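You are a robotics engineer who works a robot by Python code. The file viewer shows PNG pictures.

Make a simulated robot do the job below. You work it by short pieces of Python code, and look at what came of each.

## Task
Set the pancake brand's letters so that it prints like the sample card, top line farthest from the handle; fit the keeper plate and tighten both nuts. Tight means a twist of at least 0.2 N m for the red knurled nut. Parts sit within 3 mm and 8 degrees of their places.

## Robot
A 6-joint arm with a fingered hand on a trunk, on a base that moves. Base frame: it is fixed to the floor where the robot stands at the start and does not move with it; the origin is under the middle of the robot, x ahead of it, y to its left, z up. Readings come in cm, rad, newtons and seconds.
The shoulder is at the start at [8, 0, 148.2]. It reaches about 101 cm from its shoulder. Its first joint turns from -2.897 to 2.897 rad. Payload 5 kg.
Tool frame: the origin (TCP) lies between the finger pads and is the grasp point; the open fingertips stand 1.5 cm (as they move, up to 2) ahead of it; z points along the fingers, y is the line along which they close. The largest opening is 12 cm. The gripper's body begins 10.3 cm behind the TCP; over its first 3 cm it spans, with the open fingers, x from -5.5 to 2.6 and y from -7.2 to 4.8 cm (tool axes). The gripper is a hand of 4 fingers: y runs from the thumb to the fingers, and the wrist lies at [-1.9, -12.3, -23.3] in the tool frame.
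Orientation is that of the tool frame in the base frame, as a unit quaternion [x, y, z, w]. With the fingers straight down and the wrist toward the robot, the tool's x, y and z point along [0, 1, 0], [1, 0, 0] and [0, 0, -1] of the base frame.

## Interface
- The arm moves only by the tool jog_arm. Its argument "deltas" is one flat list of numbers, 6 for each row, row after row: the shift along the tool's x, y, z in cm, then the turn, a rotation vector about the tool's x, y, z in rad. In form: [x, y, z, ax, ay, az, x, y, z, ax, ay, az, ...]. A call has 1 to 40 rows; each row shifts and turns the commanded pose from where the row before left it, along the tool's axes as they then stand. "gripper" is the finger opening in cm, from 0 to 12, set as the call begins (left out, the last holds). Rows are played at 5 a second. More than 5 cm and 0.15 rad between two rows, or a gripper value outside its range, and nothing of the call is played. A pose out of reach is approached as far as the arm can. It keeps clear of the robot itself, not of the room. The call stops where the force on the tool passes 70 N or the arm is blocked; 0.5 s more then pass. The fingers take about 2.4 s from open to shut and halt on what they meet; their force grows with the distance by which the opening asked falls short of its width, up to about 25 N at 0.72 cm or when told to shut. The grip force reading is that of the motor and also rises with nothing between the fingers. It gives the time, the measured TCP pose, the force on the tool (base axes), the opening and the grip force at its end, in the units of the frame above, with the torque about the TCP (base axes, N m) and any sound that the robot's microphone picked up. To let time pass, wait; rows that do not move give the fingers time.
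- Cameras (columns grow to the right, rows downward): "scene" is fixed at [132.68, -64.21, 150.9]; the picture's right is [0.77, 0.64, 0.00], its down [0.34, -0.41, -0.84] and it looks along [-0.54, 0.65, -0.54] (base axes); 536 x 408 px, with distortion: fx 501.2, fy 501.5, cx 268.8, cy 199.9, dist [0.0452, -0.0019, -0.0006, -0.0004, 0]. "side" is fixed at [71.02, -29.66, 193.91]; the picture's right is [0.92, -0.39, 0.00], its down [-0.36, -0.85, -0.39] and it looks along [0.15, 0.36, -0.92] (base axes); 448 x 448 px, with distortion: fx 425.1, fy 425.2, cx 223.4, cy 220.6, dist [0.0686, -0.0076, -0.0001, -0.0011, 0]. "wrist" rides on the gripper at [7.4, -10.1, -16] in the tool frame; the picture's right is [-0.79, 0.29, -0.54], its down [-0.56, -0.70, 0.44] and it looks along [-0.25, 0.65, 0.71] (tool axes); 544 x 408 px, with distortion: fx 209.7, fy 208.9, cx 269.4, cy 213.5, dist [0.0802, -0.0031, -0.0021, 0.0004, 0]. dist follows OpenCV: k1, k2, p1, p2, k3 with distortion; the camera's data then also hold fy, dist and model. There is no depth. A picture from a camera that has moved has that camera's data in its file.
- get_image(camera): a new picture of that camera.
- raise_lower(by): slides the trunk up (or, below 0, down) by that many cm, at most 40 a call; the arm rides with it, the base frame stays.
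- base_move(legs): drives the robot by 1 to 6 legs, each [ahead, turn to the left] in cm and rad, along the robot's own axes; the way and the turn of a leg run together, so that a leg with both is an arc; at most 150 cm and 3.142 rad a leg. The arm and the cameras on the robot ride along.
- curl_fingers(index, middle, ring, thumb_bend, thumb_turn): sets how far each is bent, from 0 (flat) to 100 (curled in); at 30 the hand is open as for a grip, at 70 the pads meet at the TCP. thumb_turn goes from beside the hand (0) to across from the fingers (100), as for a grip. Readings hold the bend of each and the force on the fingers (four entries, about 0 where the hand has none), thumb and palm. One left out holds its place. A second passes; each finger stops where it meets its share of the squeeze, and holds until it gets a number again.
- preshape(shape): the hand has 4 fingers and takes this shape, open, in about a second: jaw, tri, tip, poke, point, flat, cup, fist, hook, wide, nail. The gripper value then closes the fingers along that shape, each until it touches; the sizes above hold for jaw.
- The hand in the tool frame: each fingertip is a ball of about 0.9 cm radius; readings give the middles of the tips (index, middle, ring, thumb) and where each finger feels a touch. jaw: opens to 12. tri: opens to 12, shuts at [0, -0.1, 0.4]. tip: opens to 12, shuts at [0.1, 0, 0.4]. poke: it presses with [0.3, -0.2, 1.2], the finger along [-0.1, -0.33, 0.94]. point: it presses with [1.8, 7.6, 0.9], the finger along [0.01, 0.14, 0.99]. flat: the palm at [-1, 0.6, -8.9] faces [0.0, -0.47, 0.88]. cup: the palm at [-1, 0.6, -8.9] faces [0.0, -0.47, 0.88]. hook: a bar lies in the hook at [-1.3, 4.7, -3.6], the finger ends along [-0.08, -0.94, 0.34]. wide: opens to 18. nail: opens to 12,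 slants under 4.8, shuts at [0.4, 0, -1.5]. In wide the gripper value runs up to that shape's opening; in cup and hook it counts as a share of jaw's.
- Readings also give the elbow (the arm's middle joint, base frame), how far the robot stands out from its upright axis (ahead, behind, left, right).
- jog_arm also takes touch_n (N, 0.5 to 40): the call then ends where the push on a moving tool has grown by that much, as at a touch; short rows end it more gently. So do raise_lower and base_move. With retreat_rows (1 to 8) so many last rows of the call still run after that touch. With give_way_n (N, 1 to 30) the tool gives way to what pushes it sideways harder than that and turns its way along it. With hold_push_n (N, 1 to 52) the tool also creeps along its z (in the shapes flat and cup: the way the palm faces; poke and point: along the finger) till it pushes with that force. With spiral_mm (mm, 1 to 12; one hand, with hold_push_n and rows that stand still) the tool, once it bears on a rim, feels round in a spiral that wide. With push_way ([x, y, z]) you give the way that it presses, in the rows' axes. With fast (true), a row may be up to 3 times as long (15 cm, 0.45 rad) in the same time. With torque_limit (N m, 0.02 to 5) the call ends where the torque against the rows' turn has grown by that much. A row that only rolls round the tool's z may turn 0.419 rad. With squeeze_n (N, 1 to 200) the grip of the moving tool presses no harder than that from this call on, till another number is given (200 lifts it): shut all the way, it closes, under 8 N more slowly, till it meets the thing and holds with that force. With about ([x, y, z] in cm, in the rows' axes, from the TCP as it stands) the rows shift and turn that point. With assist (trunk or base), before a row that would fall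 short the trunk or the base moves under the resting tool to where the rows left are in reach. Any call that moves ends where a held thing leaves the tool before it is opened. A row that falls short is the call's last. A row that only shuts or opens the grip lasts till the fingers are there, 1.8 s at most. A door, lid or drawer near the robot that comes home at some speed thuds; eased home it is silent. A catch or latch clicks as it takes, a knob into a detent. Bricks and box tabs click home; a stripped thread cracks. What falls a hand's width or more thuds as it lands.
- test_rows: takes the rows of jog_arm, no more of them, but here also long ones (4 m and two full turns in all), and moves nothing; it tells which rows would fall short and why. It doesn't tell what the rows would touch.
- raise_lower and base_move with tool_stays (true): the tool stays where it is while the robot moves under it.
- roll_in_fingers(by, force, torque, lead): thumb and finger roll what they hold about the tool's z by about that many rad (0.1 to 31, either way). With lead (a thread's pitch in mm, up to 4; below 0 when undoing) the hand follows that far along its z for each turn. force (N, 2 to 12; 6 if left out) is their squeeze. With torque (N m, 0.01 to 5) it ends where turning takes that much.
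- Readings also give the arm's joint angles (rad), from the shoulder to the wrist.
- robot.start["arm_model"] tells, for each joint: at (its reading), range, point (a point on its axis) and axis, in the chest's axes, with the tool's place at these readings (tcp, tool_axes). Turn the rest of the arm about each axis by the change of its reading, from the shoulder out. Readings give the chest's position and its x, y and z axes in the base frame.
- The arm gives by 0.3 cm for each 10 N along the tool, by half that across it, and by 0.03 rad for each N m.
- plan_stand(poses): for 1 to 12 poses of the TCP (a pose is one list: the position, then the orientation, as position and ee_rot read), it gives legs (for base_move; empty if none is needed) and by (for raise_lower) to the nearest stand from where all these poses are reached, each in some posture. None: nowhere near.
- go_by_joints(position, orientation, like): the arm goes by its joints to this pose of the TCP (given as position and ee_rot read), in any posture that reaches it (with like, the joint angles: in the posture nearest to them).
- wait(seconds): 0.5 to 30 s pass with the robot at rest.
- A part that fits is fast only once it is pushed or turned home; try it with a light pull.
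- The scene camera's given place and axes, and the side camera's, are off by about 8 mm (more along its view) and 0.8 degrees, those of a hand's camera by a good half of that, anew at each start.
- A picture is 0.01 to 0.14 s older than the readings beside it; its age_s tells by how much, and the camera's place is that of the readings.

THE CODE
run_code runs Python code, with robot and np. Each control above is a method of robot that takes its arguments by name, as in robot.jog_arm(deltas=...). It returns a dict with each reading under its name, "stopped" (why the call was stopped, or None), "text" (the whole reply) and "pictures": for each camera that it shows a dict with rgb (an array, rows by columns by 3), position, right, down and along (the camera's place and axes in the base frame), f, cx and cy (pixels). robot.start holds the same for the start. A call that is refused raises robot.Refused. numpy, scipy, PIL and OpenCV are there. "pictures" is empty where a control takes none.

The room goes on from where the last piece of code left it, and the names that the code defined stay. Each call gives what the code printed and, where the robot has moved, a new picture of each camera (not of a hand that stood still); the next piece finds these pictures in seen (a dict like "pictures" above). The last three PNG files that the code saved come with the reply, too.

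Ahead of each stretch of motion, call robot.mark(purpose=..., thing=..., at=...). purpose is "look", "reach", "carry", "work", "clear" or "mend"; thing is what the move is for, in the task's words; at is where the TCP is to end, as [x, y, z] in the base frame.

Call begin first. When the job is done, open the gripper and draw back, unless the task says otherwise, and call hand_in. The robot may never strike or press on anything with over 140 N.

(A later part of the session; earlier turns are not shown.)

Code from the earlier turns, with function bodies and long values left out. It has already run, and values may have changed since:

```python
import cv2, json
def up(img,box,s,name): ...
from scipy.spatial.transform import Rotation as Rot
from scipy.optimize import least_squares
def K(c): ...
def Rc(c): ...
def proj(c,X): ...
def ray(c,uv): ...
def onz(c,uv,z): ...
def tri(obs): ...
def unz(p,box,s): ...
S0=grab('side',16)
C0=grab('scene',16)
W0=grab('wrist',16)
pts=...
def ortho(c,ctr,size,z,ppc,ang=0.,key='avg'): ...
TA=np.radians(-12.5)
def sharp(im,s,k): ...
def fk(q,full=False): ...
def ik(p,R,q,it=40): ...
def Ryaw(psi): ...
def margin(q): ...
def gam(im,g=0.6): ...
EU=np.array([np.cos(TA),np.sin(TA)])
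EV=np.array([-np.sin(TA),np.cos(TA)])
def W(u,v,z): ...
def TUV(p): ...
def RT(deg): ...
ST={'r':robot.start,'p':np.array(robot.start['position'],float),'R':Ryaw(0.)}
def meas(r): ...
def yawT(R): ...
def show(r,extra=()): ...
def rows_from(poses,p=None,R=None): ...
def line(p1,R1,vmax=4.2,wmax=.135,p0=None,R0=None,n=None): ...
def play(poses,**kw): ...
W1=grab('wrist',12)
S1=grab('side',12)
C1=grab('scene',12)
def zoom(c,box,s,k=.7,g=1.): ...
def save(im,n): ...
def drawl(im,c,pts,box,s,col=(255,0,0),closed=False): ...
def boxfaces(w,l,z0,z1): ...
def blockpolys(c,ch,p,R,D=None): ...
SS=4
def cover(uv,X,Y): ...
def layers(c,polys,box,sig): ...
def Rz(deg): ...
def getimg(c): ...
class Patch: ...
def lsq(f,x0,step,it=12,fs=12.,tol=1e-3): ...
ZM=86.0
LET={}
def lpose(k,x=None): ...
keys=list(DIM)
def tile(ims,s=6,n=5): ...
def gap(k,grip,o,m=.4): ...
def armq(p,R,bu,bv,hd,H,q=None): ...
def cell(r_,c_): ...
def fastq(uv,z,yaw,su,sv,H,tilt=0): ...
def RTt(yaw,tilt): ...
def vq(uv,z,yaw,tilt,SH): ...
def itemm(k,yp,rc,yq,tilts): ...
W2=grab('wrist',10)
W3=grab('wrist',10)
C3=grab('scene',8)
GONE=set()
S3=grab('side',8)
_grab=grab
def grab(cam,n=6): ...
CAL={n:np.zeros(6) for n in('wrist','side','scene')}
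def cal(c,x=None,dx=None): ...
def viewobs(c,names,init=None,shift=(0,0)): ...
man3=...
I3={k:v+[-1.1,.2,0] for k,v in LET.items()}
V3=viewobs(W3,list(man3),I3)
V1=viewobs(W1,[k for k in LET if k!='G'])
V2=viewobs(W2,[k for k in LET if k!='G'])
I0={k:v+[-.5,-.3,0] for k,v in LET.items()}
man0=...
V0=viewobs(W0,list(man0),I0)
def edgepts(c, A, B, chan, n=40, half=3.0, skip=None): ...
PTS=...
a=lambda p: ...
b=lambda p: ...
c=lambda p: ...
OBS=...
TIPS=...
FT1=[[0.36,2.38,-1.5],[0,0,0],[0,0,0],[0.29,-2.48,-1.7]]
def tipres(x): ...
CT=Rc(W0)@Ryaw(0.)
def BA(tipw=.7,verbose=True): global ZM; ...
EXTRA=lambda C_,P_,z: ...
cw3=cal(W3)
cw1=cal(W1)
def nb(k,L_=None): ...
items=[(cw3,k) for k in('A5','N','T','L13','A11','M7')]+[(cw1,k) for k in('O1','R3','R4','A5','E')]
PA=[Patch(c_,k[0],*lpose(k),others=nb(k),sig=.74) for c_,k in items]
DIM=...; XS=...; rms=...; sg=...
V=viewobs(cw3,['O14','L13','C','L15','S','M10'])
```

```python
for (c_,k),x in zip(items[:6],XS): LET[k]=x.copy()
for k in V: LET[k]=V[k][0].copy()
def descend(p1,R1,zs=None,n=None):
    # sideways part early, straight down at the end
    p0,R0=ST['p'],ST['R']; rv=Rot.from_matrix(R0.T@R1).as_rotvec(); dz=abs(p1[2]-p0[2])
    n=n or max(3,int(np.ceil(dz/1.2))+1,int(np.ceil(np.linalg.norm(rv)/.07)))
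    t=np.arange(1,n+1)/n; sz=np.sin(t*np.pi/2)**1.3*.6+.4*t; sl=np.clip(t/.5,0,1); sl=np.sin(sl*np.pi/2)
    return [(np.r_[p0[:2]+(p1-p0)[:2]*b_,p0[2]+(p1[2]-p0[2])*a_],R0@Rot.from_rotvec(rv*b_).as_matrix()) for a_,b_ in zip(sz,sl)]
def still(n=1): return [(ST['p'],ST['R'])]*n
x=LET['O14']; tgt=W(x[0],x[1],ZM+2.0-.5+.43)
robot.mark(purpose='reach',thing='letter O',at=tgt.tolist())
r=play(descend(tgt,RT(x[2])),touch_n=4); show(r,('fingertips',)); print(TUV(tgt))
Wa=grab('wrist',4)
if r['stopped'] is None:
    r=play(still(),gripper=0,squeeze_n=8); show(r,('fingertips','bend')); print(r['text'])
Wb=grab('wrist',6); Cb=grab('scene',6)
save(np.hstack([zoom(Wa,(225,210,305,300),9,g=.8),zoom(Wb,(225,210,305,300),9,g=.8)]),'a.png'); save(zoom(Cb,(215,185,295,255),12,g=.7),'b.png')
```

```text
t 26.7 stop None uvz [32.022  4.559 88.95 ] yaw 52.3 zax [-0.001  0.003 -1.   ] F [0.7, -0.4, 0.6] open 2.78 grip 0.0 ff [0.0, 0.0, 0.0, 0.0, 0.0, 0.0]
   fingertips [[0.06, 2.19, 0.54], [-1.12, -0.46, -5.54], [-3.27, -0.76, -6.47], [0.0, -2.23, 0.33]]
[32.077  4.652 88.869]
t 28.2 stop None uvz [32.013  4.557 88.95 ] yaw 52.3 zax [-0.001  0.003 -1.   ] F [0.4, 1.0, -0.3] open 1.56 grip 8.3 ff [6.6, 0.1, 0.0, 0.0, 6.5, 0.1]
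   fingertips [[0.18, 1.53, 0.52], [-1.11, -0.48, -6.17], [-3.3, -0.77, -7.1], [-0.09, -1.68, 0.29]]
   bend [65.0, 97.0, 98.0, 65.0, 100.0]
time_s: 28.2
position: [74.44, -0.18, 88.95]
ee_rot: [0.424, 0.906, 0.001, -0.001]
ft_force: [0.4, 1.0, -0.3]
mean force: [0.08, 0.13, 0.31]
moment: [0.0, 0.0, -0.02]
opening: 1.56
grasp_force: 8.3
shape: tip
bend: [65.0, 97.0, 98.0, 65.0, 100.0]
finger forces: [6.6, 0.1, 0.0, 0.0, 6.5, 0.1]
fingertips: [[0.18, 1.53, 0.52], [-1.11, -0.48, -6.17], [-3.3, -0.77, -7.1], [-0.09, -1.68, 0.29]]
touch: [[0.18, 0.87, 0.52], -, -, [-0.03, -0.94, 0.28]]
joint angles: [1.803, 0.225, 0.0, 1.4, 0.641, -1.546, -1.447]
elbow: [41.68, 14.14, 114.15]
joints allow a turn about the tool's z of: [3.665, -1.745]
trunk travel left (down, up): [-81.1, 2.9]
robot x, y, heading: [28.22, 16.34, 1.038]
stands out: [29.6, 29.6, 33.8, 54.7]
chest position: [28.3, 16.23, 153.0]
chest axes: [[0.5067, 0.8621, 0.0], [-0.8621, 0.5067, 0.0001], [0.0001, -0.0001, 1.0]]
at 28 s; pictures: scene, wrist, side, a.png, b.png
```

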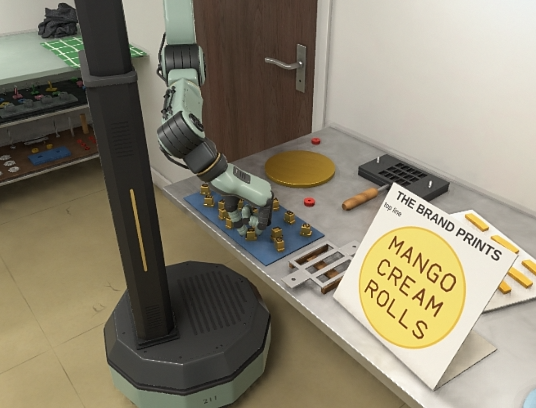

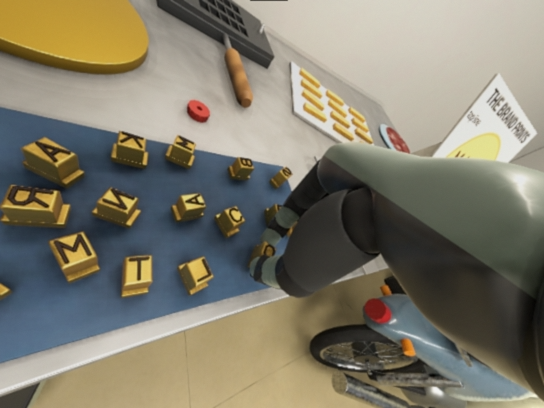

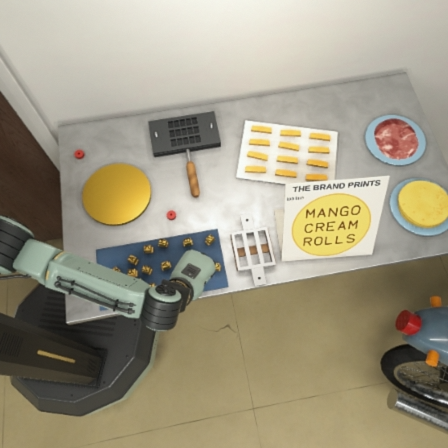

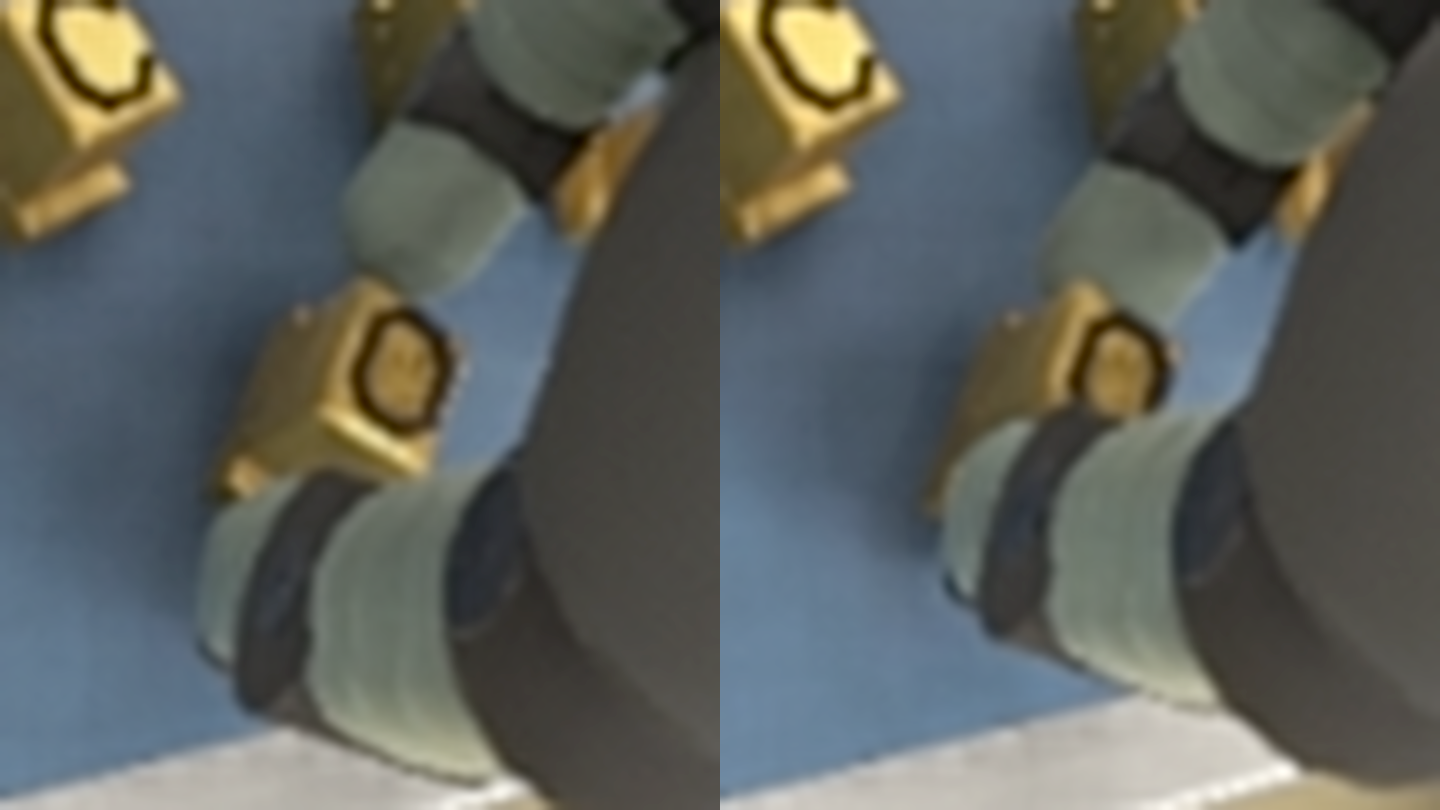

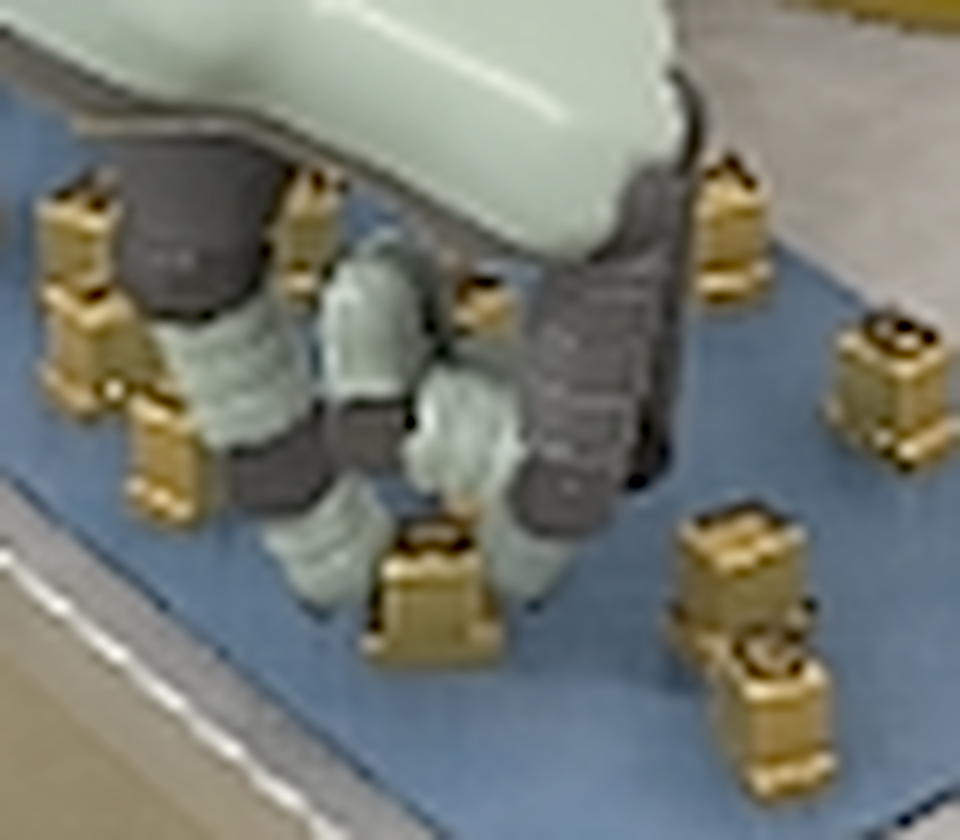

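```python
def arc(p1,R1,up=3.,down=2.,zc=None,vmax=4.3,wmax=.135,acc=1.3,turn=None):
    # lift, cross, come down; corners rounded; the turn is made on the crossing
    p0,R0=ST['p'],ST['R']; zc=zc or max(p0[2]+up+1.5,p1[2]+down+1.)
    rv=Rot.from_matrix(R1@R0.T).as_rotvec()
    t=np.linspace(0,1,600); sm=lambda x:(lambda y:y*y*(3-2*y))(np.clip(x,0,1))
    a0=.1 if up>0 else 0; a1=.92 if down>0 else 1
    s=sm((t-a0)/(a1-a0)); z=p0[2]+(zc-p0[2])*np.sin(np.clip(t/.27,0,1)*np.pi/2)+(p1[2]-zc)*(1-np.cos(np.clip((t-.7)/.3,0,1)*np.pi/2))
    Pp=np.c_[p0[:2]+s[:,None]*(p1-p0)[:2],z]
    ds=np.maximum(np.linalg.norm(np.diff(Pp,axis=0),axis=1),np.diff(s)*np.linalg.norm(rv)*vmax/wmax); S=np.r_[0,np.cumsum(ds)]
    for n in range(2,60):
        w=np.minimum(np.minimum(np.arange(n)+.6,n-np.arange(n)-.4)*acc,vmax)
        if w.sum()>=S[-1]: break
    tt=np.interp(np.cumsum(w)/w.sum()*S[-1],S,t)
    out=[(np.array([np.interp(x,t,Pp[:,i]) for i in range(3)]),Rot.from_rotvec(rv*np.interp(x,t,s)).as_matrix()@R0) for x in tt]
    out[-1]=(np.array(p1,float),R1); return out
BRP=dict(u=36.22,v=48.72,z=89.05,a=0.3,pu=1.78,pv=3.16,w=1.5,l=2.52,d=.8)
def cellw(r_,c_,B=None):
    B=B or BRP; return W(B['u'],B['v'],B['z'])+Rz(90+B['a'])@[(c_-2)*B['pu'],(1-r_)*B['pv'],0]
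tgt=cellw(0,0)+[0,0,1.95+3.]; ps=arc(tgt,RT(90),up=3,down=0,zc=95)
print(np.array([np.r_[TUV(p),yawT(R)] for p,R in ps]).round(1)); t_=robot.test_rows(deltas=rows_from(ps))['text']; print(t_)
if t_.startswith('every'):
    robot.mark(purpose='carry',thing='letter O',at=(cellw(0,0)+[0,0,1.2]).tolist())
    r=play(ps); show(r,('fingertips','touch')); GONE.add('O14')
    Wc=grab('wrist',8); Cc=grab('scene',6); Sc=grab('side',6)
    save(zoom(Wc,(150,190,320,340),7,g=.8),'a.png'); save(zoom(Cc,(350,120,450,200),12,g=.7),'b.png')
```

```text
[[32.1  4.7 89.6 52.3]
 [32.1  4.7 91.6 52.3]
 [32.1  5.9 94.3 53.3]
 [32.1  9.8 95.  56.4]
 [32.2 13.8 95.  59.6]
 [32.2 17.9 95.  62.9]
 [32.3 21.9 95.  66.1]
 [32.3 25.9 95.  69.3]
 [32.4 30.  95.  72.5]
 [32.4 34.  95.  75.8]
 [32.5 38.1 95.  79. ]
 [32.5 42.1 95.  82.2]
 [32.6 46.1 94.9 85.4]
 [32.6 49.3 94.6 88. ]
 [32.6 51.2 94.3 89.5]
 [32.6 51.9 94.  90. ]]
every row is in reach
fingertips at the last pose, as now bent (base frame): [[85.3, 47.6, 93.6], [86.1, 45.3, 100.3], [88.2, 44.5, 101.2], [84.8, 44.3, 93.8]]
t 31.8 stop None uvz [32.543 51.832 94.05 ] yaw 90.0 zax [-0.002 -0.002 -1.   ] F [0.3, 0.6, -0.4] open 1.59 grip 8.5 ff [6.4, 0.1, 0.0, 0.1, 6.5, 0.1]
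   fingertips [[0.18, 1.53, 0.52], [-1.19, -0.3, -6.93], [-3.28, -0.57, -7.79], [-0.09, -1.68, 0.29]]
   touch [[0.15, 0.89, 0.54], None, None, [0.08, -0.93, 0.31]]
at 32 s; pictures: scene, wrist, side, a.png, b.png
```

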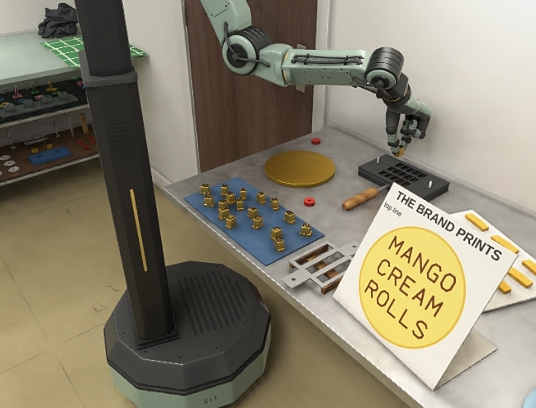

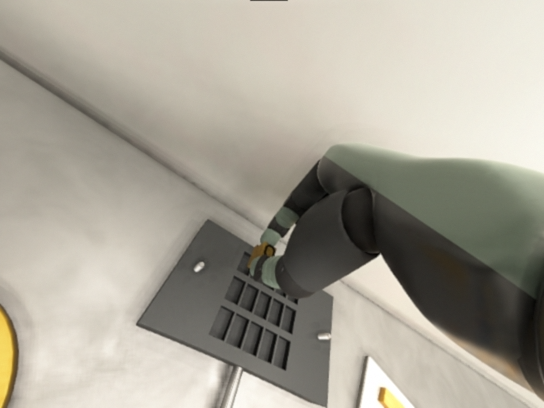

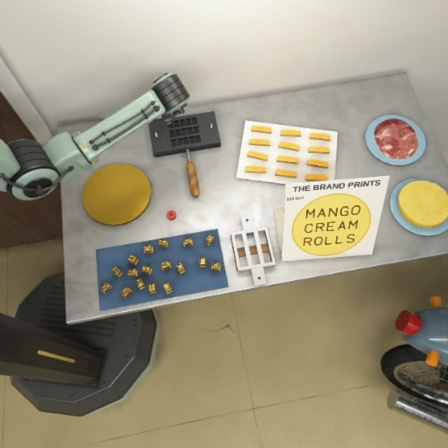

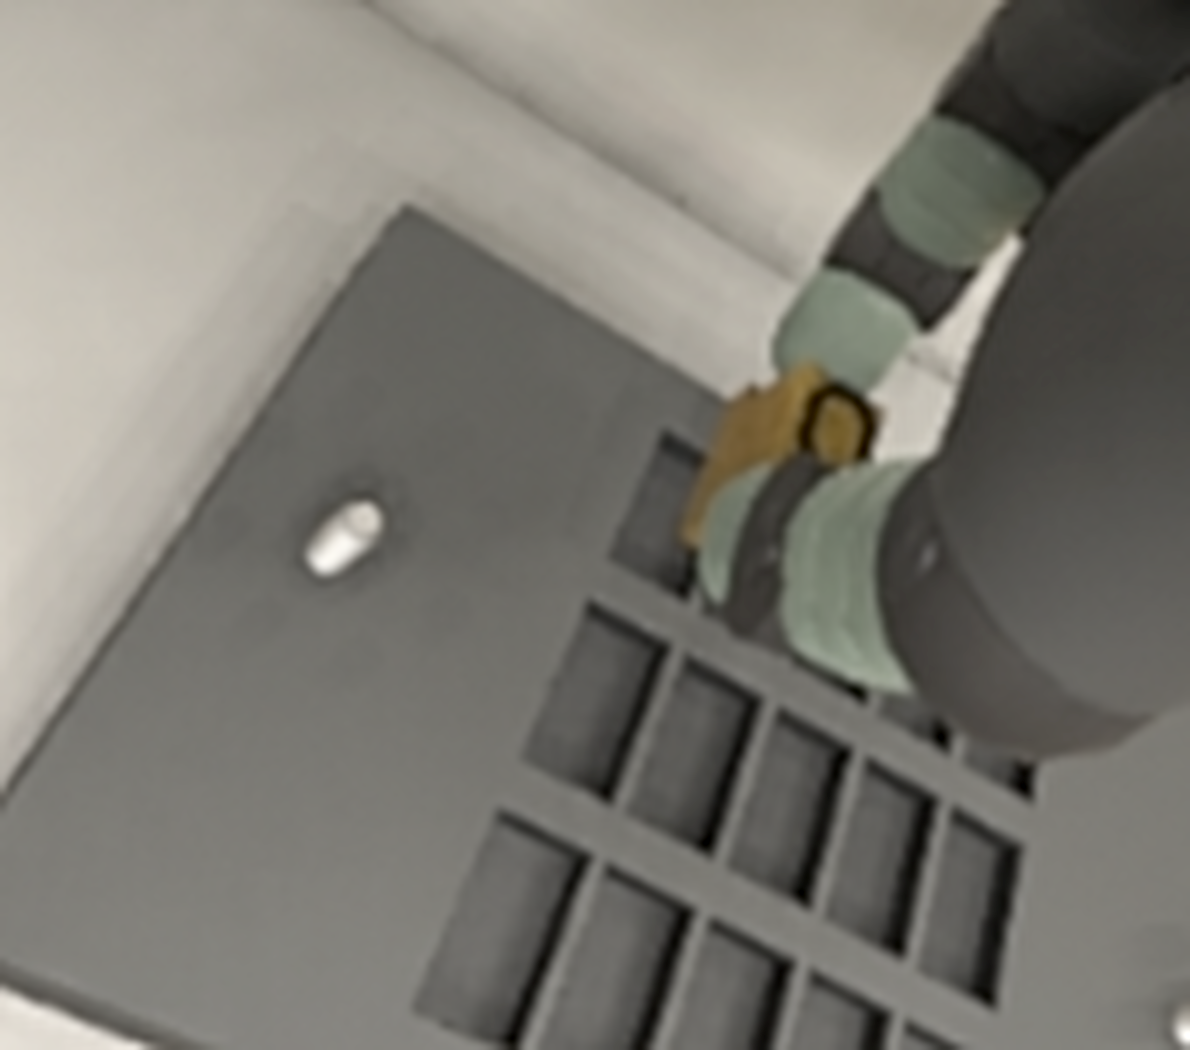

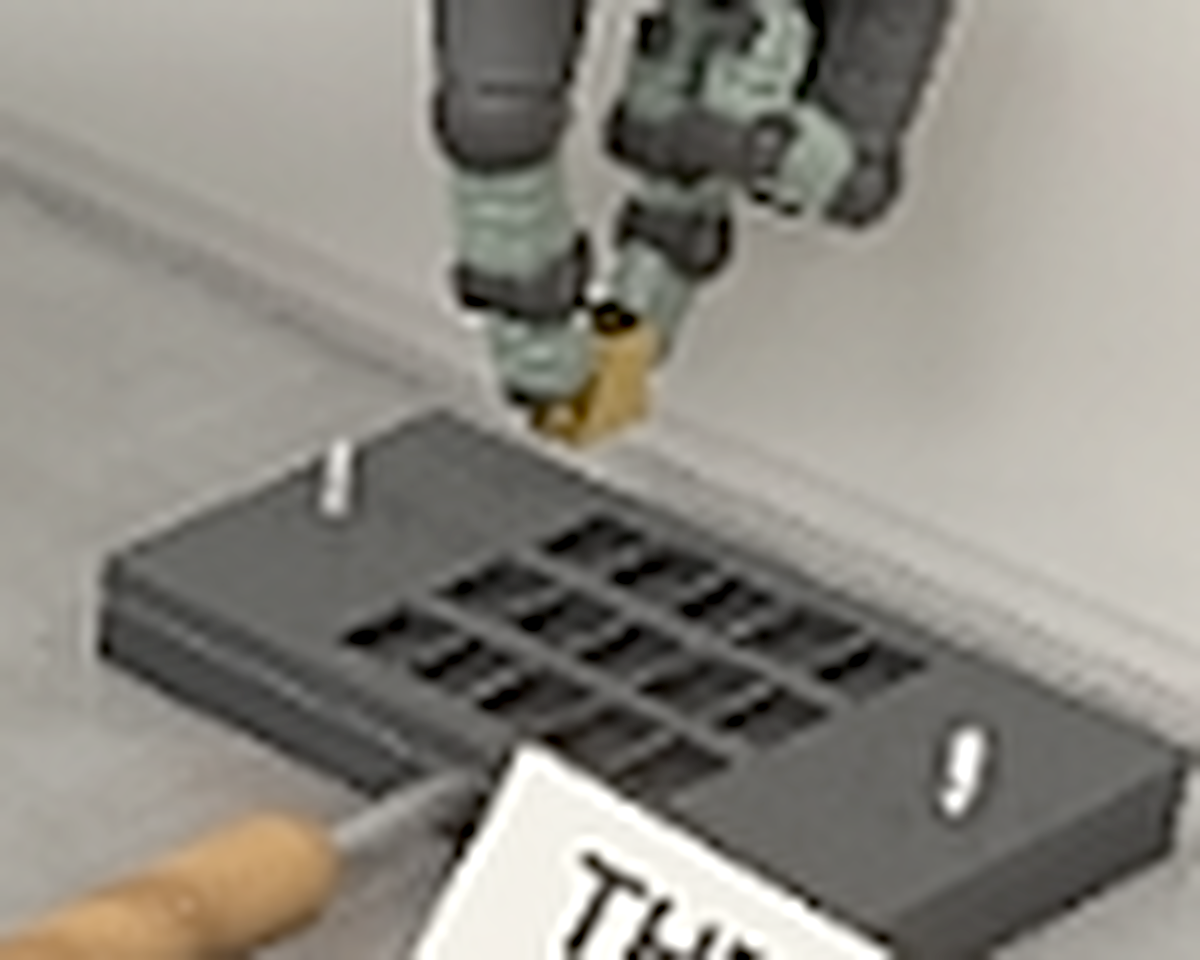

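```python
BRP.update(W=19.45,L=11.2)
def brandlayers(c,B,box,sig):
    x0,y0,x1,y1=box; h,w=(y1-y0),(x1-x0)
    xs=(x0+(np.arange(w*SS)+.5)/SS-.5).astype(np.float32); ys=(y0+(np.arange(h*SS)+.5)/SS-.5).astype(np.float32)
    Rb=Rz(90+B['a']); Ls=[np.zeros((h*SS,w*SS),np.float32) for i in range(5)]; a_,b_=B['w']/2,B['l']/2
    loc=np.array([(-a_,-b_,0),(a_,-b_,0),(a_,b_,0),(-a_,b_,0)]); loc=np.r_[loc,loc-[0,0,B['d']]]@Rb.T
    cs=np.array([cellw(r_,c_,B) for r_ in range(3) for c_ in range(5)]); UV=proj(c,(cs[:,None]+loc).reshape(-1,3)).reshape(15,8,2)
    nrm=np.array([(0,1,0),(-1,0,0),(0,-1,0),(1,0,0)])@Rb.T
    for j in range(15):
        uv=UV[j]; i0,i1=np.searchsorted(xs,[uv[:4,0].min()-.5,uv[:4,0].max()+.5]); j0,j1=np.searchsorted(ys,[uv[:4,1].min()-.5,uv[:4,1].max()+.5])
        if i1<=i0 or j1<=j0: continue
        X,Y=xs[None,i0:i1],ys[j0:j1,None]; op=cover(uv[:4],X,Y); fl=np.minimum(op,cover(uv[4:],X,Y)); Ls[4][j0:j1,i0:i1]+=fl; rem=op-fl
        vis=[k for k in range(4) if (c['position']-cs[j]-loc[k])@nrm[k]>0]; ms=[cover(uv[[k,(k+1)%4,(k+1)%4+4,k+4]],X,Y)+1e-4 for k in vis]; tot=sum(ms)
        for k,m in zip(vis,ms): Ls[k][j0:j1,i0:i1]+=rem*m/tot
    return [cv2.GaussianBlur(m,(0,0),sig*SS).reshape(h,SS,w,SS).mean((1,3)) for m in Ls]
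HANDPOLY=np.array([(247,262),(249,250),(258,242),(260,231),(268,220),(280,203),(298,183),(316,162),(326,147),(345,139),(544,150),(544,408),(520,408),(470,362),(430,318),(398,280),(381,258),(360,268),(340,280),(312,298),(296,302),(284,297),(277,291),(262,285),(252,279),(247,272)],float)
def polymask(shape,poly,d=0):
    m=np.zeros(shape,np.uint8); cv2.fillPoly(m,[np.round(np.array(poly)*16).astype(np.int32)],1,shift=4)
    if d: m=cv2.dilate(m,cv2.getStructuringElement(cv2.MORPH_ELLIPSE,(2*d+1,2*d+1)))
    return m>0
PLACED={}
def seatpose(rc): return cellw(*rc)-[0,0,BRP['d']],Rz(90+BRP['a'])
def blockmask(c,p,R,d=2):
    uv=proj(c,np.vstack([f for k,f in blockpolys(c,None,p,R)])); return polymask(c['rgb'].shape[:2],cv2.convexHull(uv.astype(np.float32))[:,0],d)
class BPatch:
    def __init__(s,c,excl=None,sig=.74,B=None):
        B=B or BRP; sh=c['rgb'].shape[:2]; Rb=Rz(90+B['a']); uv=proj(c,cellw(1,2,B)+np.array([(-5,-5,0),(5,-5,0),(5,5,0),(-5,5,0)])@Rb.T)
        m=polymask(sh,uv); m[:3]=0;m[-3:]=0;m[:,:3]=0;m[:,-3:]=0
        if c['cam']=='wrist': m&=~polymask(sh,HANDPOLY,4)
        if excl is not None: m&=~excl
        for rc in PLACED: m&=~blockmask(c,*seatpose(rc),3 if c['cam']=='wrist' else 1)
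        ys,xs=np.where(m); s.box=(max(0,xs.min()-2),max(0,ys.min()-2),min(sh[1],xs.max()+3),min(sh[0],ys.max()+3)); x0,y0,x1,y1=s.box
        s.m=m[y0:y1,x0:x1]; s.im=getimg(c)[y0:y1,x0:x1].mean(2); Y,X=np.mgrid[y0:y1,x0:x1]; s.X=(X-X.mean())/30; s.Y=(Y-Y.mean())/30; s.sig=sig
    def res(s,c,B,sig=None,img=False):
        L=brandlayers(c,B,s.box,sig or s.sig); o=np.ones_like(s.X); A=np.stack(L+[L[4]*s.X,L[4]*s.Y,o,s.X,s.Y,s.X*s.X,s.X*s.Y,s.Y*s.Y],-1); Am=A[s.m]
        co=np.linalg.solve(Am.T@Am+.01*np.eye(A.shape[-1]),Am.T@s.im[s.m])
        return A@co if img else (Am@co-s.im[s.m])*2
def fitB(c,ks,B=None,excl=None,sig=.74):
    B=dict(B or BRP)
    for rep in range(2):
        bp=BPatch(c,excl,sig,B); x,rms,Hs=lsq(lambda x:bp.res(c,{**B,**dict(zip(ks,x))}),[B[k] for k in ks],[.2 if k=='a' else .01 for k in ks]); B.update(zip(ks,map(float,x)))
    return B,rms,bp
rnd=lambda d:{k:round(float(v),3) for k,v in d.items()}
cc=cal(Wc); B,rms,bp=fitB(cc,['u','v','a']); print(rnd(B),rms)
B,rms,bp=fitB(cc,['u','v','a','pu','pv','w','l','d'],B); print(rnd(B),rms)
g3=lambda m:np.repeat(m[...,None],3,2)*1.7
save(tile([g3(bp.im),g3(bp.res(cc,B,img=True)*bp.m)],7,2),'a.png')
for c_ in(S0,W3):
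    B2,rms,bp=fitB(cal(c_),['u','v','a','pu','pv','d'],B); print(rnd(B2),rms)
cardm=polymask((408,536),[(392,181),(522,253),(434,392),(331,298)],2)
B2,rms,bp=fitB(cal(C0),['u','v','a','pu','pv'],B,excl=cardm); print(rnd(B2),rms)
```

```text
{'u': 36.176, 'v': 49.196, 'z': 89.05, 'a': 0.635, 'pu': 1.78, 'pv': 3.16, 'w': 1.5, 'l': 2.52, 'd': 0.8, 'W': 19.45, 'L': 11.2} 12.43140119141612
{'u': 36.174, 'v': 49.183, 'z': 89.05, 'a': 0.631, 'pu': 1.776, 'pv': 3.138, 'w': 1.496, 'l': 2.496, 'd': 0.772, 'W': 19.45, 'L': 11.2} 12.197310871172315
{'u': 36.129, 'v': 49.061, 'z': 89.05, 'a': 0.313, 'pu': 1.775, 'pv': 3.183, 'w': 1.496, 'l': 2.496, 'd': -0.196, 'W': 19.45, 'L': 11.2} 12.037181605418722
{'u': 36.197, 'v': 48.734, 'z': 89.05, 'a': 0.484, 'pu': 1.77, 'pv': 3.164, 'w': 1.496, 'l': 2.496, 'd': 0.129, 'W': 19.45, 'L': 11.2} 11.386970000103778
{'u': 36.019, 'v': 49.004, 'z': 89.05, 'a': 0.218, 'pu': 1.799, 'pv': 3.2, 'w': 1.496, 'l': 2.496, 'd': 0.772, 'W': 19.45, 'L': 11.2} 16.8225599066719
at 32 s; pictures: a.png
```

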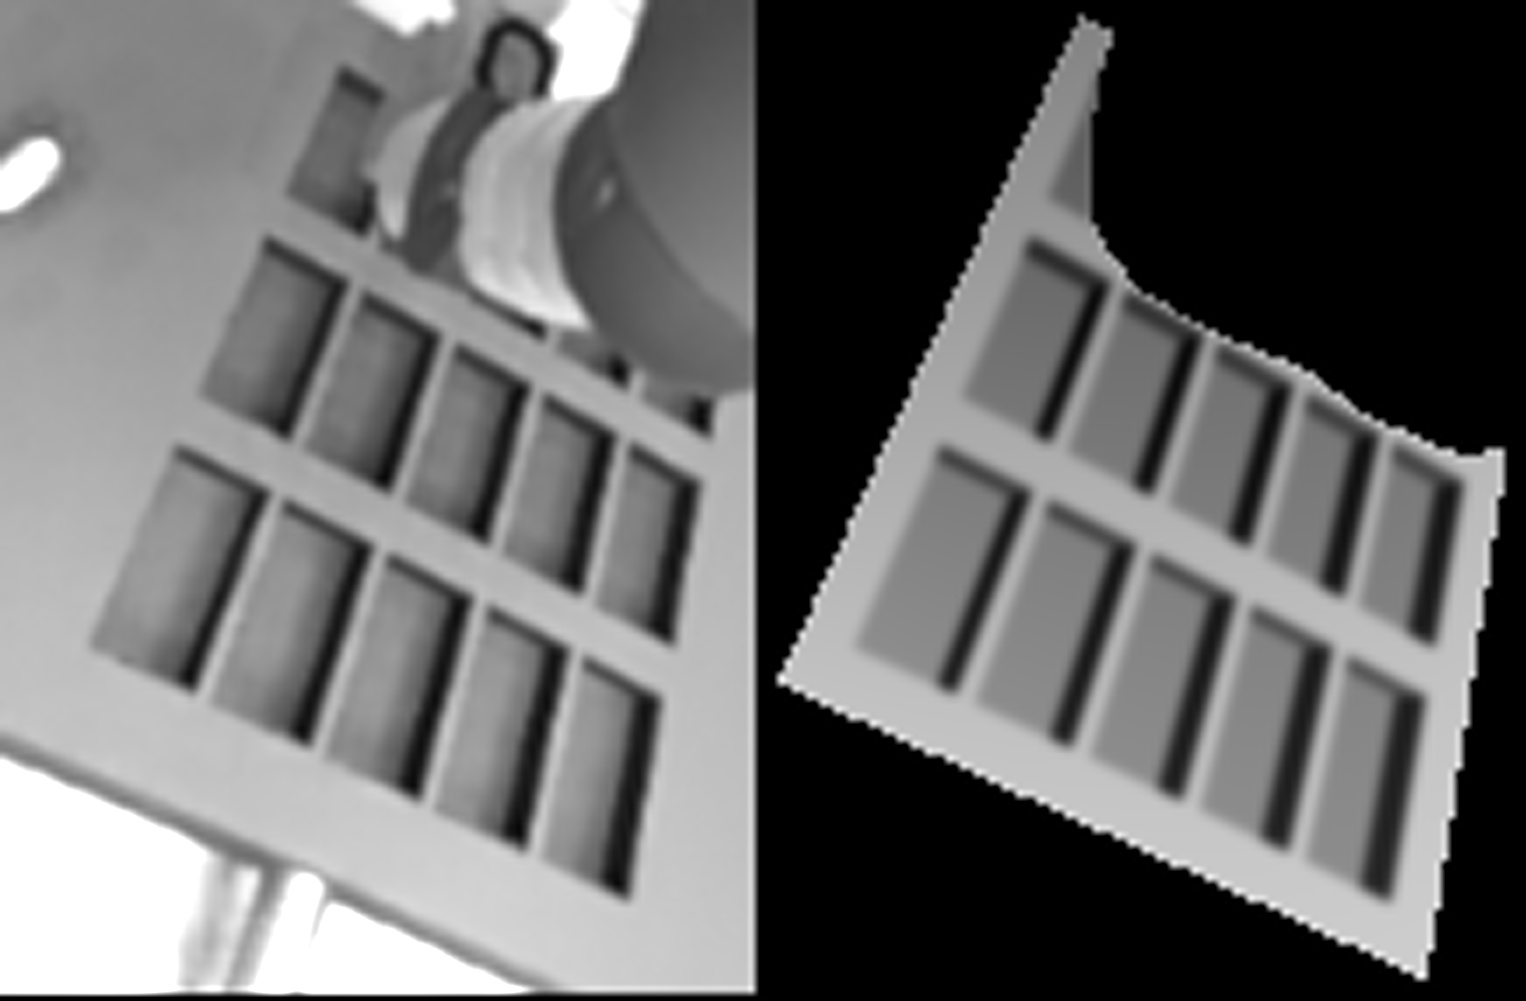

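```python
def gridobs(c,B,w,cells=((1,0),(1,4),(2,0),(2,4),(1,2),(2,2))):
    cc=cal(c)
    for rc in cells: OBS.append((c,'g%d%d'%rc,proj(cc,cellw(*rc,B))[0],w)); PTS.setdefault('g%d%d'%rc,cellw(*rc,B))
Bc=B; gridobs(Wc,Bc,6.)
B2,rms,bp=fitB(cal(W3),['u','v','a','pu'],{**B,'v':48.74}); print(rnd(B2),rms); gridobs(W3,B2,1.5)
B2,rms,bp=fitB(cal(S0),['u','v','a','pu'],{**B,'v':49.0}); print(rnd(B2),rms); gridobs(S0,B2,2.)
B2,rms,bp=fitB(cal(C0),['u','v','a','pu'],B,excl=cardm); gridobs(C0,B2,2.)
Va=viewobs(cal(Wa),['A5','N','T','L13','A11','M7','M10','C','B','R4','S'])
for k,(x,rms,uv,pa) in Va.items():
    print(k,(x-LET[k]).round(2),end=';')
    if k=='L13': OBS.append((W3,'#L13@2',V3['L13'][2],5.))
    OBS.append((Wa,'#'+k+('@2' if k=='L13' else ''),uv,5. if rms<14 else 3.))
def EXTRA(C_,P_,z):
    g=[n for n in P_ if n[0]=='g']; G=np.array([P_[n] for n in g]); A=np.array([[1,int(n[1]),int(n[2])] for n in g],float)
    co=np.linalg.lstsq(A,G[:,:2],rcond=None)[0]
    return np.r_[(G[:,2]-G[:,2].mean())/.01,(A@co-G[:,:2]).ravel()/.01,[(P_[n][2]-G[:,2].mean())/.1 for n in('b1','b2','b4')],(co[1]@co[2])/.01]
print(); BA()
THUMB=np.array([(249.2,269.5),(249.6,264),(252.4,258.9),(258,256),(264,254),(269.5,255.6),(283,255),(300,262),(300,300),(262,290),(250.5,275)]); THT=np.array([-0.09,-1.68,0.29])
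def toolcam(c):
    d=dict(c); d['position']=np.array([7.4,-10.245,-16.07]); d['right'],d['down'],d['along']=CT; return cal(d)
def inhand(x,gy): # x: pinch-level point (tool xyz) 1.6 over the foot, small turns about tool x,y,z ; gy: glyph-up relative to tool y (deg, seen from above)
    R=Rot.from_rotvec(np.radians(x[3:6])).as_matrix()@Ryaw(np.pi/2).T@Rot.from_euler('z',np.radians(gy)).as_matrix()
    return x[:3]-R@[0,0,1.6],R
class HPatch:
    def __init__(s,c,ch,x,gy,tips,excl=None):
        tc=toolcam(c); sh=c['rgb'].shape[:2]; p,R=inhand(x,gy); m=blockmask(tc,p,R,4)
        sft=proj(tc,tips[3])[0]-proj(tc,THT)[0]; m&=~polymask(sh,THUMB+sft,2)
        if excl is not None: m&=~excl
        ys,xs=np.where(m); s.box=(xs.min()-2,ys.min()-2,xs.max()+3,ys.max()+3); x0,y0,x1,y1=s.box; s.m=m[y0:y1,x0:x1]; s.rgb=getimg(c)[y0:y1,x0:x1]
        s.im=s.rgb[...,0]-s.rgb[...,2]; s.ch=ch; s.gy=gy; s.tc=tc; s.lum=s.rgb.mean(2)
        s.inner=(~cv2.dilate((~blockmask(tc,p,R,0)).astype(np.uint8),np.ones((3,3),np.uint8)).astype(bool))[y0:y1,x0:x1]&s.m
    def res(s,x,sig=.85,img=False):
        L,bg=layers(s.tc,blockpolys(s.tc,s.ch,*inhand(x,s.gy)),s.box,sig); A=np.stack(list(L.values())+[bg],-1); Am=A[s.m].astype(float)
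        pri=np.array([15 if k==10 else 90 for k in L]+[5.]); co=np.linalg.solve(Am.T@Am+.3*np.eye(A.shape[-1]),Am.T@s.im[s.m]+.3*pri)
        if img: return A@co
        Ai=A[s.inner].astype(float); pri=np.array([30 if k==10 else 110 for k in L]+[110.]); c2=np.linalg.solve(Ai.T@Ai+.3*np.eye(A.shape[-1]),Ai.T@s.lum[s.inner]+.3*pri)
        return np.r_[Am@co-s.im[s.m],Ai@c2-s.lum[s.inner]]
def fitH(c,ch,x0,gy,sd,excl=None,tips=None):
    x=np.array(x0,float); x0=x.copy(); sd=np.array(sd,float)
    for rep in range(2):
        hp=HPatch(c,ch,x,gy,tips or c['st']['fingertips'],excl)
        x,rms,Hs=lsq(lambda x:np.r_[hp.res(x),np.repeat((x-x0)/sd*5,16)],x,[.01,.01,.01,.4,.4,.4],it=15,tol=3e-4)
    return x,rms,hp,np.sqrt(np.diag(np.linalg.inv(Hs)))*20
def showH(hps,name='a.png'):
    ims=[]
    for hp,x in hps:
        im=np.clip(cv2.resize(hp.rgb,None,fx=12,fy=12,interpolation=cv2.INTER_CUBIC),0,255).astype(np.uint8); im=gam(im,.75).copy()
        for k,f in blockpolys(hp.tc,hp.ch,*inhand(x,hp.gy)): drawl(im,hp.tc,f,np.array(hp.box[:2]),12,(255,0,0) if k<10 else (0,200,255),True)
        g=lambda m:np.repeat(np.clip(cv2.resize(m.astype(np.float32),None,fx=12,fy=12,interpolation=cv2.INTER_CUBIC)*2,0,255)[...,None],3,2)
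        ims+=[im,g(hp.im),g(hp.res(x,img=True)*hp.m)]
    save(tile(ims,1,3),name)
hps=[]
for c_ in(Wb,Wc):
    pb,Rb_=meas(Wb['st']); x0=np.r_[Rb_.T@(W(*LET['O14'][:2],ZM+1.6)-pb),0,0,0]
    x,rms,hp,sd=fitH(c_,'O',x0,0,[.3,.3,.003,10,10,10]); print(x0,x,rms,sd); hps.append((hp,x))
showH(hps)
```

```text
{'u': 36.182, 'v': 48.535, 'z': 89.05, 'a': 0.487, 'pu': 1.764, 'pv': 3.138, 'w': 1.496, 'l': 2.496, 'd': 0.772, 'W': 19.45, 'L': 11.2} 10.309009307733708
{'u': 36.12, 'v': 48.906, 'z': 89.05, 'a': 0.337, 'pu': 1.762, 'pv': 3.138, 'w': 1.496, 'l': 2.496, 'd': 0.772, 'W': 19.45, 'L': 11.2} 7.993688574541184
A5 [ 0.03  0.09 -0.22];N [0.07 0.06 0.11];T [ 0.08  0.02 -0.1 ];L13 [ 0.11  0.01 -0.11];A11 [0.1  0.08 0.13];M7 [ 0.05  0.03 -0.11];M10 [0.1  0.13 0.19];C [0.15 0.06 0.28];B [ 0.12  0.12 -1.13];R4 [ 0.    0.06 -0.25];S [ 0.23  0.11 -0.7 ];
wrist [ 0.244  0.566 -0.116] [0.382 0.3   0.319] sd [0.072 0.076 0.123] [0.113 0.075 0.08 ] tool [-0.479 -0.403  0.035]
side [-0.153 -0.085 -0.083  0.002 -0.002  0.005] scene [-0.626 -0.785 -0.868  0.001  0.008  0.018]
ZM 86.97575529481317 0.13912624557546918 tips [-0.408 -1.944 -0.038 -0.32  -0.258 -0.287] rms 0.5253793717565524
dv [0.051 0.022 0.034 0.001 0.001 0.   ]
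b1 [26.533 54.756 88.848]; b2 [46.224 54.741 88.818]; b4 [26.704 43.414 88.834]; g10 [32.717 49.211 88.844]; g12 [36.297 49.258 88.844]; g14 [39.877 49.305 88.844]; g20 [32.758 46.046 88.844]; g22 [36.338 46.093 88.844]; g24 [39.918 46.14  88.844]; k1 [48.89  18.39  88.387]; k2 [48.648  2.073 88.412]; matA [ 8.026 17.983 86.977]; matB [40.587 17.906 86.926]; matC [40.6    1.619 86.958]; matD [ 7.997  1.749 86.974]; nut1 [28.84  24.185 87.41 ]; nut2 [ 5.366 48.225 87.468]; 
[0.006 0.114 0.374 0.    0.    0.   ] [-0.08   0.013  0.374  1.871  4.153 -1.322] 11.486962921244462 [0.009 0.016 0.003 1.868 0.666 1.374]
[0.006 0.114 0.374 0.    0.    0.   ] [-0.135 -0.011  0.374  1.917  4.307 -0.813] 5.046236504520824 [0.01  0.019 0.003 1.851 0.727 1.667]
at 32 s; pictures: a.png
```

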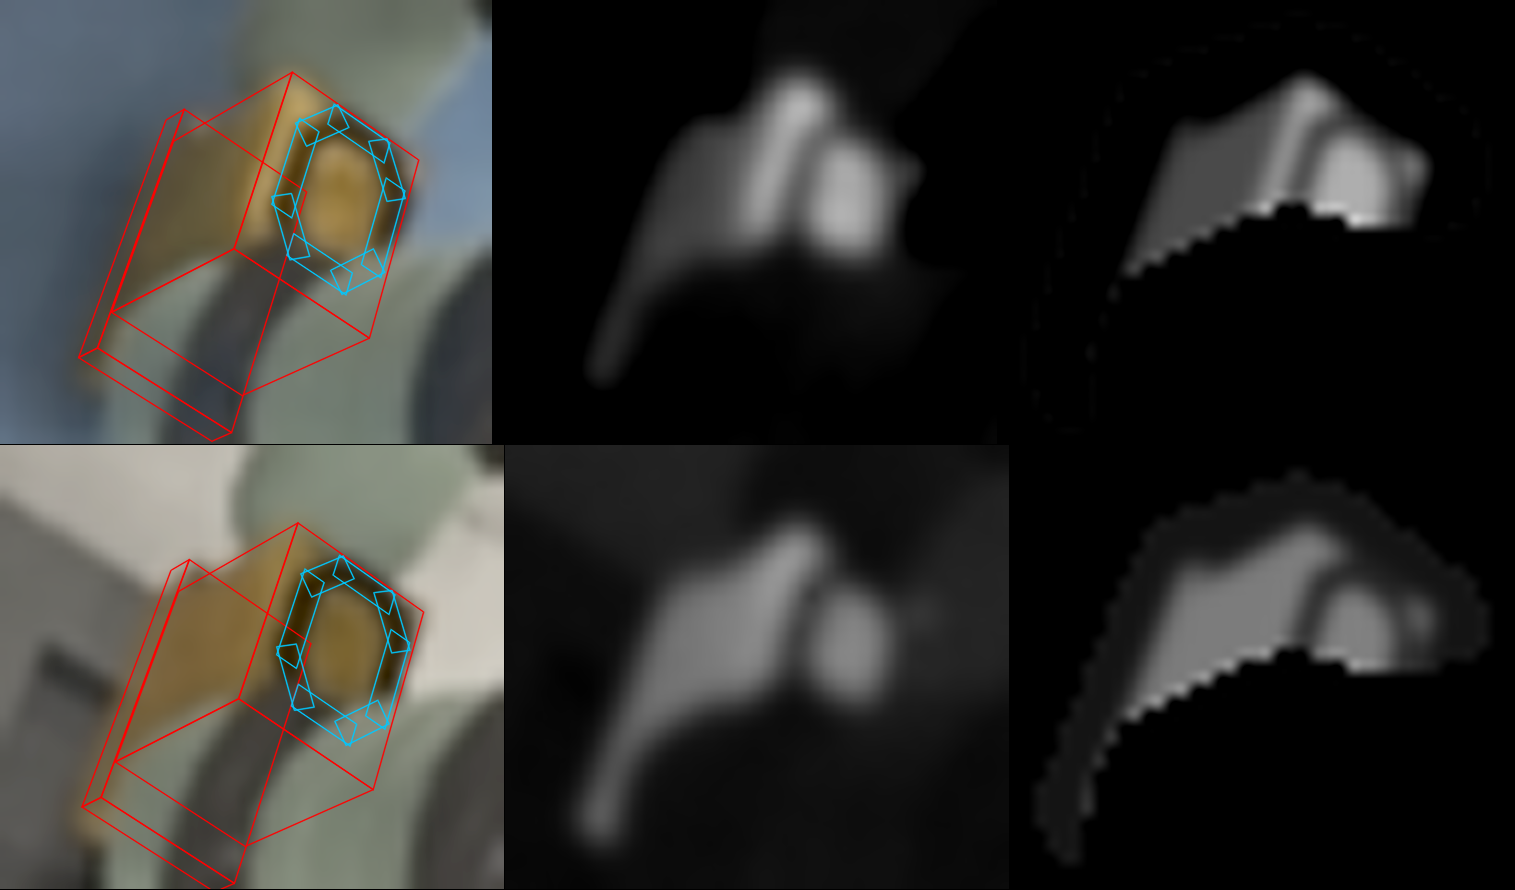

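```python
class Patch2(Patch):
    def setup(s,c,p,R):
        x0,y0,x1,y1=s.box; bm=blockmask(c,p,R,0)[y0:y1,x0:x1]; out=s.m&~(cv2.dilate(bm.astype(np.uint8),np.ones((5,5),np.uint8))>0)
        s.k=np.median(s.im[out][:,0]/s.im[out][:,2]) if out.sum()>10 else .62
        s.cim=(s.im[...,0]-s.k*s.im[...,2])*1.3; s.lum=s.im.mean(2); s.inner=(cv2.erode(bm.astype(np.uint8),np.ones((3,3),np.uint8))>0)&s.m; return s
    def res(s,c,p,R,D=None,sig=None,img=False):
        L,bg=layers(c,blockpolys(c,s.ch,p,R,D),s.box,sig or s.sig); A=np.stack(list(L.values())+[bg],-1); Am=A[s.m].astype(float)
        pri=np.array([30 if k==10 else 200 if k in(4,9) else 100 for k in L]+[0.]); co=np.linalg.solve(Am.T@Am+.15*np.eye(A.shape[-1]),Am.T@s.cim[s.m]+.15*pri)
        if img: return A@co
        Ai=A[s.inner].astype(float); pri=np.array([30 if k==10 else 160 if k in(4,9) else 75 for k in L]+[70.]); c2=np.linalg.solve(Ai.T@Ai+.15*np.eye(A.shape[-1]),Ai.T@s.lum[s.inner]+.15*pri)
        return np.r_[Am@co-s.cim[s.m],.6*(Ai@c2-s.lum[s.inner])]
for k in LET:
    n='#'+k+('@2' if k=='L13' else '')
    if n in PTS: LET[k][:2]=TUV(PTS[n])[:2]
cw3=cal(W3); cwa=cal(Wa); cw1=cal(W1)
items=[(cw3,k) for k in('A5','N','L13','A11','O14','L15')]+[(cwa,k) for k in('A5','N','L13','A11','M7','R4')]+[(cw1,k) for k in('A5','N','R4')]
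hm=polymask((408,544),HANDPOLY,1)
PA=[Patch2(c_,k[0],*lpose(k),others=nb(k),sig=.8,excl=hm,pad=4).setup(c_,*lpose(k)) for c_,k in items]; XS=[LET[k].copy() for c_,k in items]
D2=dict(DIM); ZT=ZM+DIM['H']; sg2=.8
def lp2(x,D): return W(x[0],x[1],ZT-D['H']),Rz(x[2])
for rep in range(5):
    x,rms,_=lsq(lambda d:np.concatenate([pa.res(c_,*lp2(x,dict(zip(keys,d[:-1]))),dict(zip(keys,d[:-1])),d[-1]) for pa,(c_,k),x in zip(PA,items,XS)]),[D2[k] for k in keys]+[sg2],.01,it=3)
    D2=dict(zip(keys,x[:-1])); sg2=x[-1]
    XS=[lsq(lambda x:pa.res(c_,*lp2(x,D2),D2,sg2),x,[.01,.01,.5],it=3)[0] for pa,(c_,k),x in zip(PA,items,XS)]
print(rnd(D2),sg2,rms)
g1=lambda m:np.repeat(m[...,None],3,2)
save(tile(sum([[g1(pa.cim),g1(pa.res(c_,*lp2(x,D2),D2,sg2,img=True)*pa.m)] for pa,(c_,k),x in list(zip(PA,items,XS))[:8]],[]),5,4),'a.png')
save(np.hstack([zoom(Wa,(105,125,205,175),14,k=.3,g=.6)]),'b.png')
```

```text
{'w': 1.406, 'l': 1.747, 'H': 2.21, 'wf': 1.422, 'lf': 2.402, 'hf': 0.534, 'gw': 0.466, 'gl': 0.638, 'gs': 0.218, 'gh': 0.149} 1.0939637495007528 9.223778158472294
at 32 s; pictures: a.png, b.png
```

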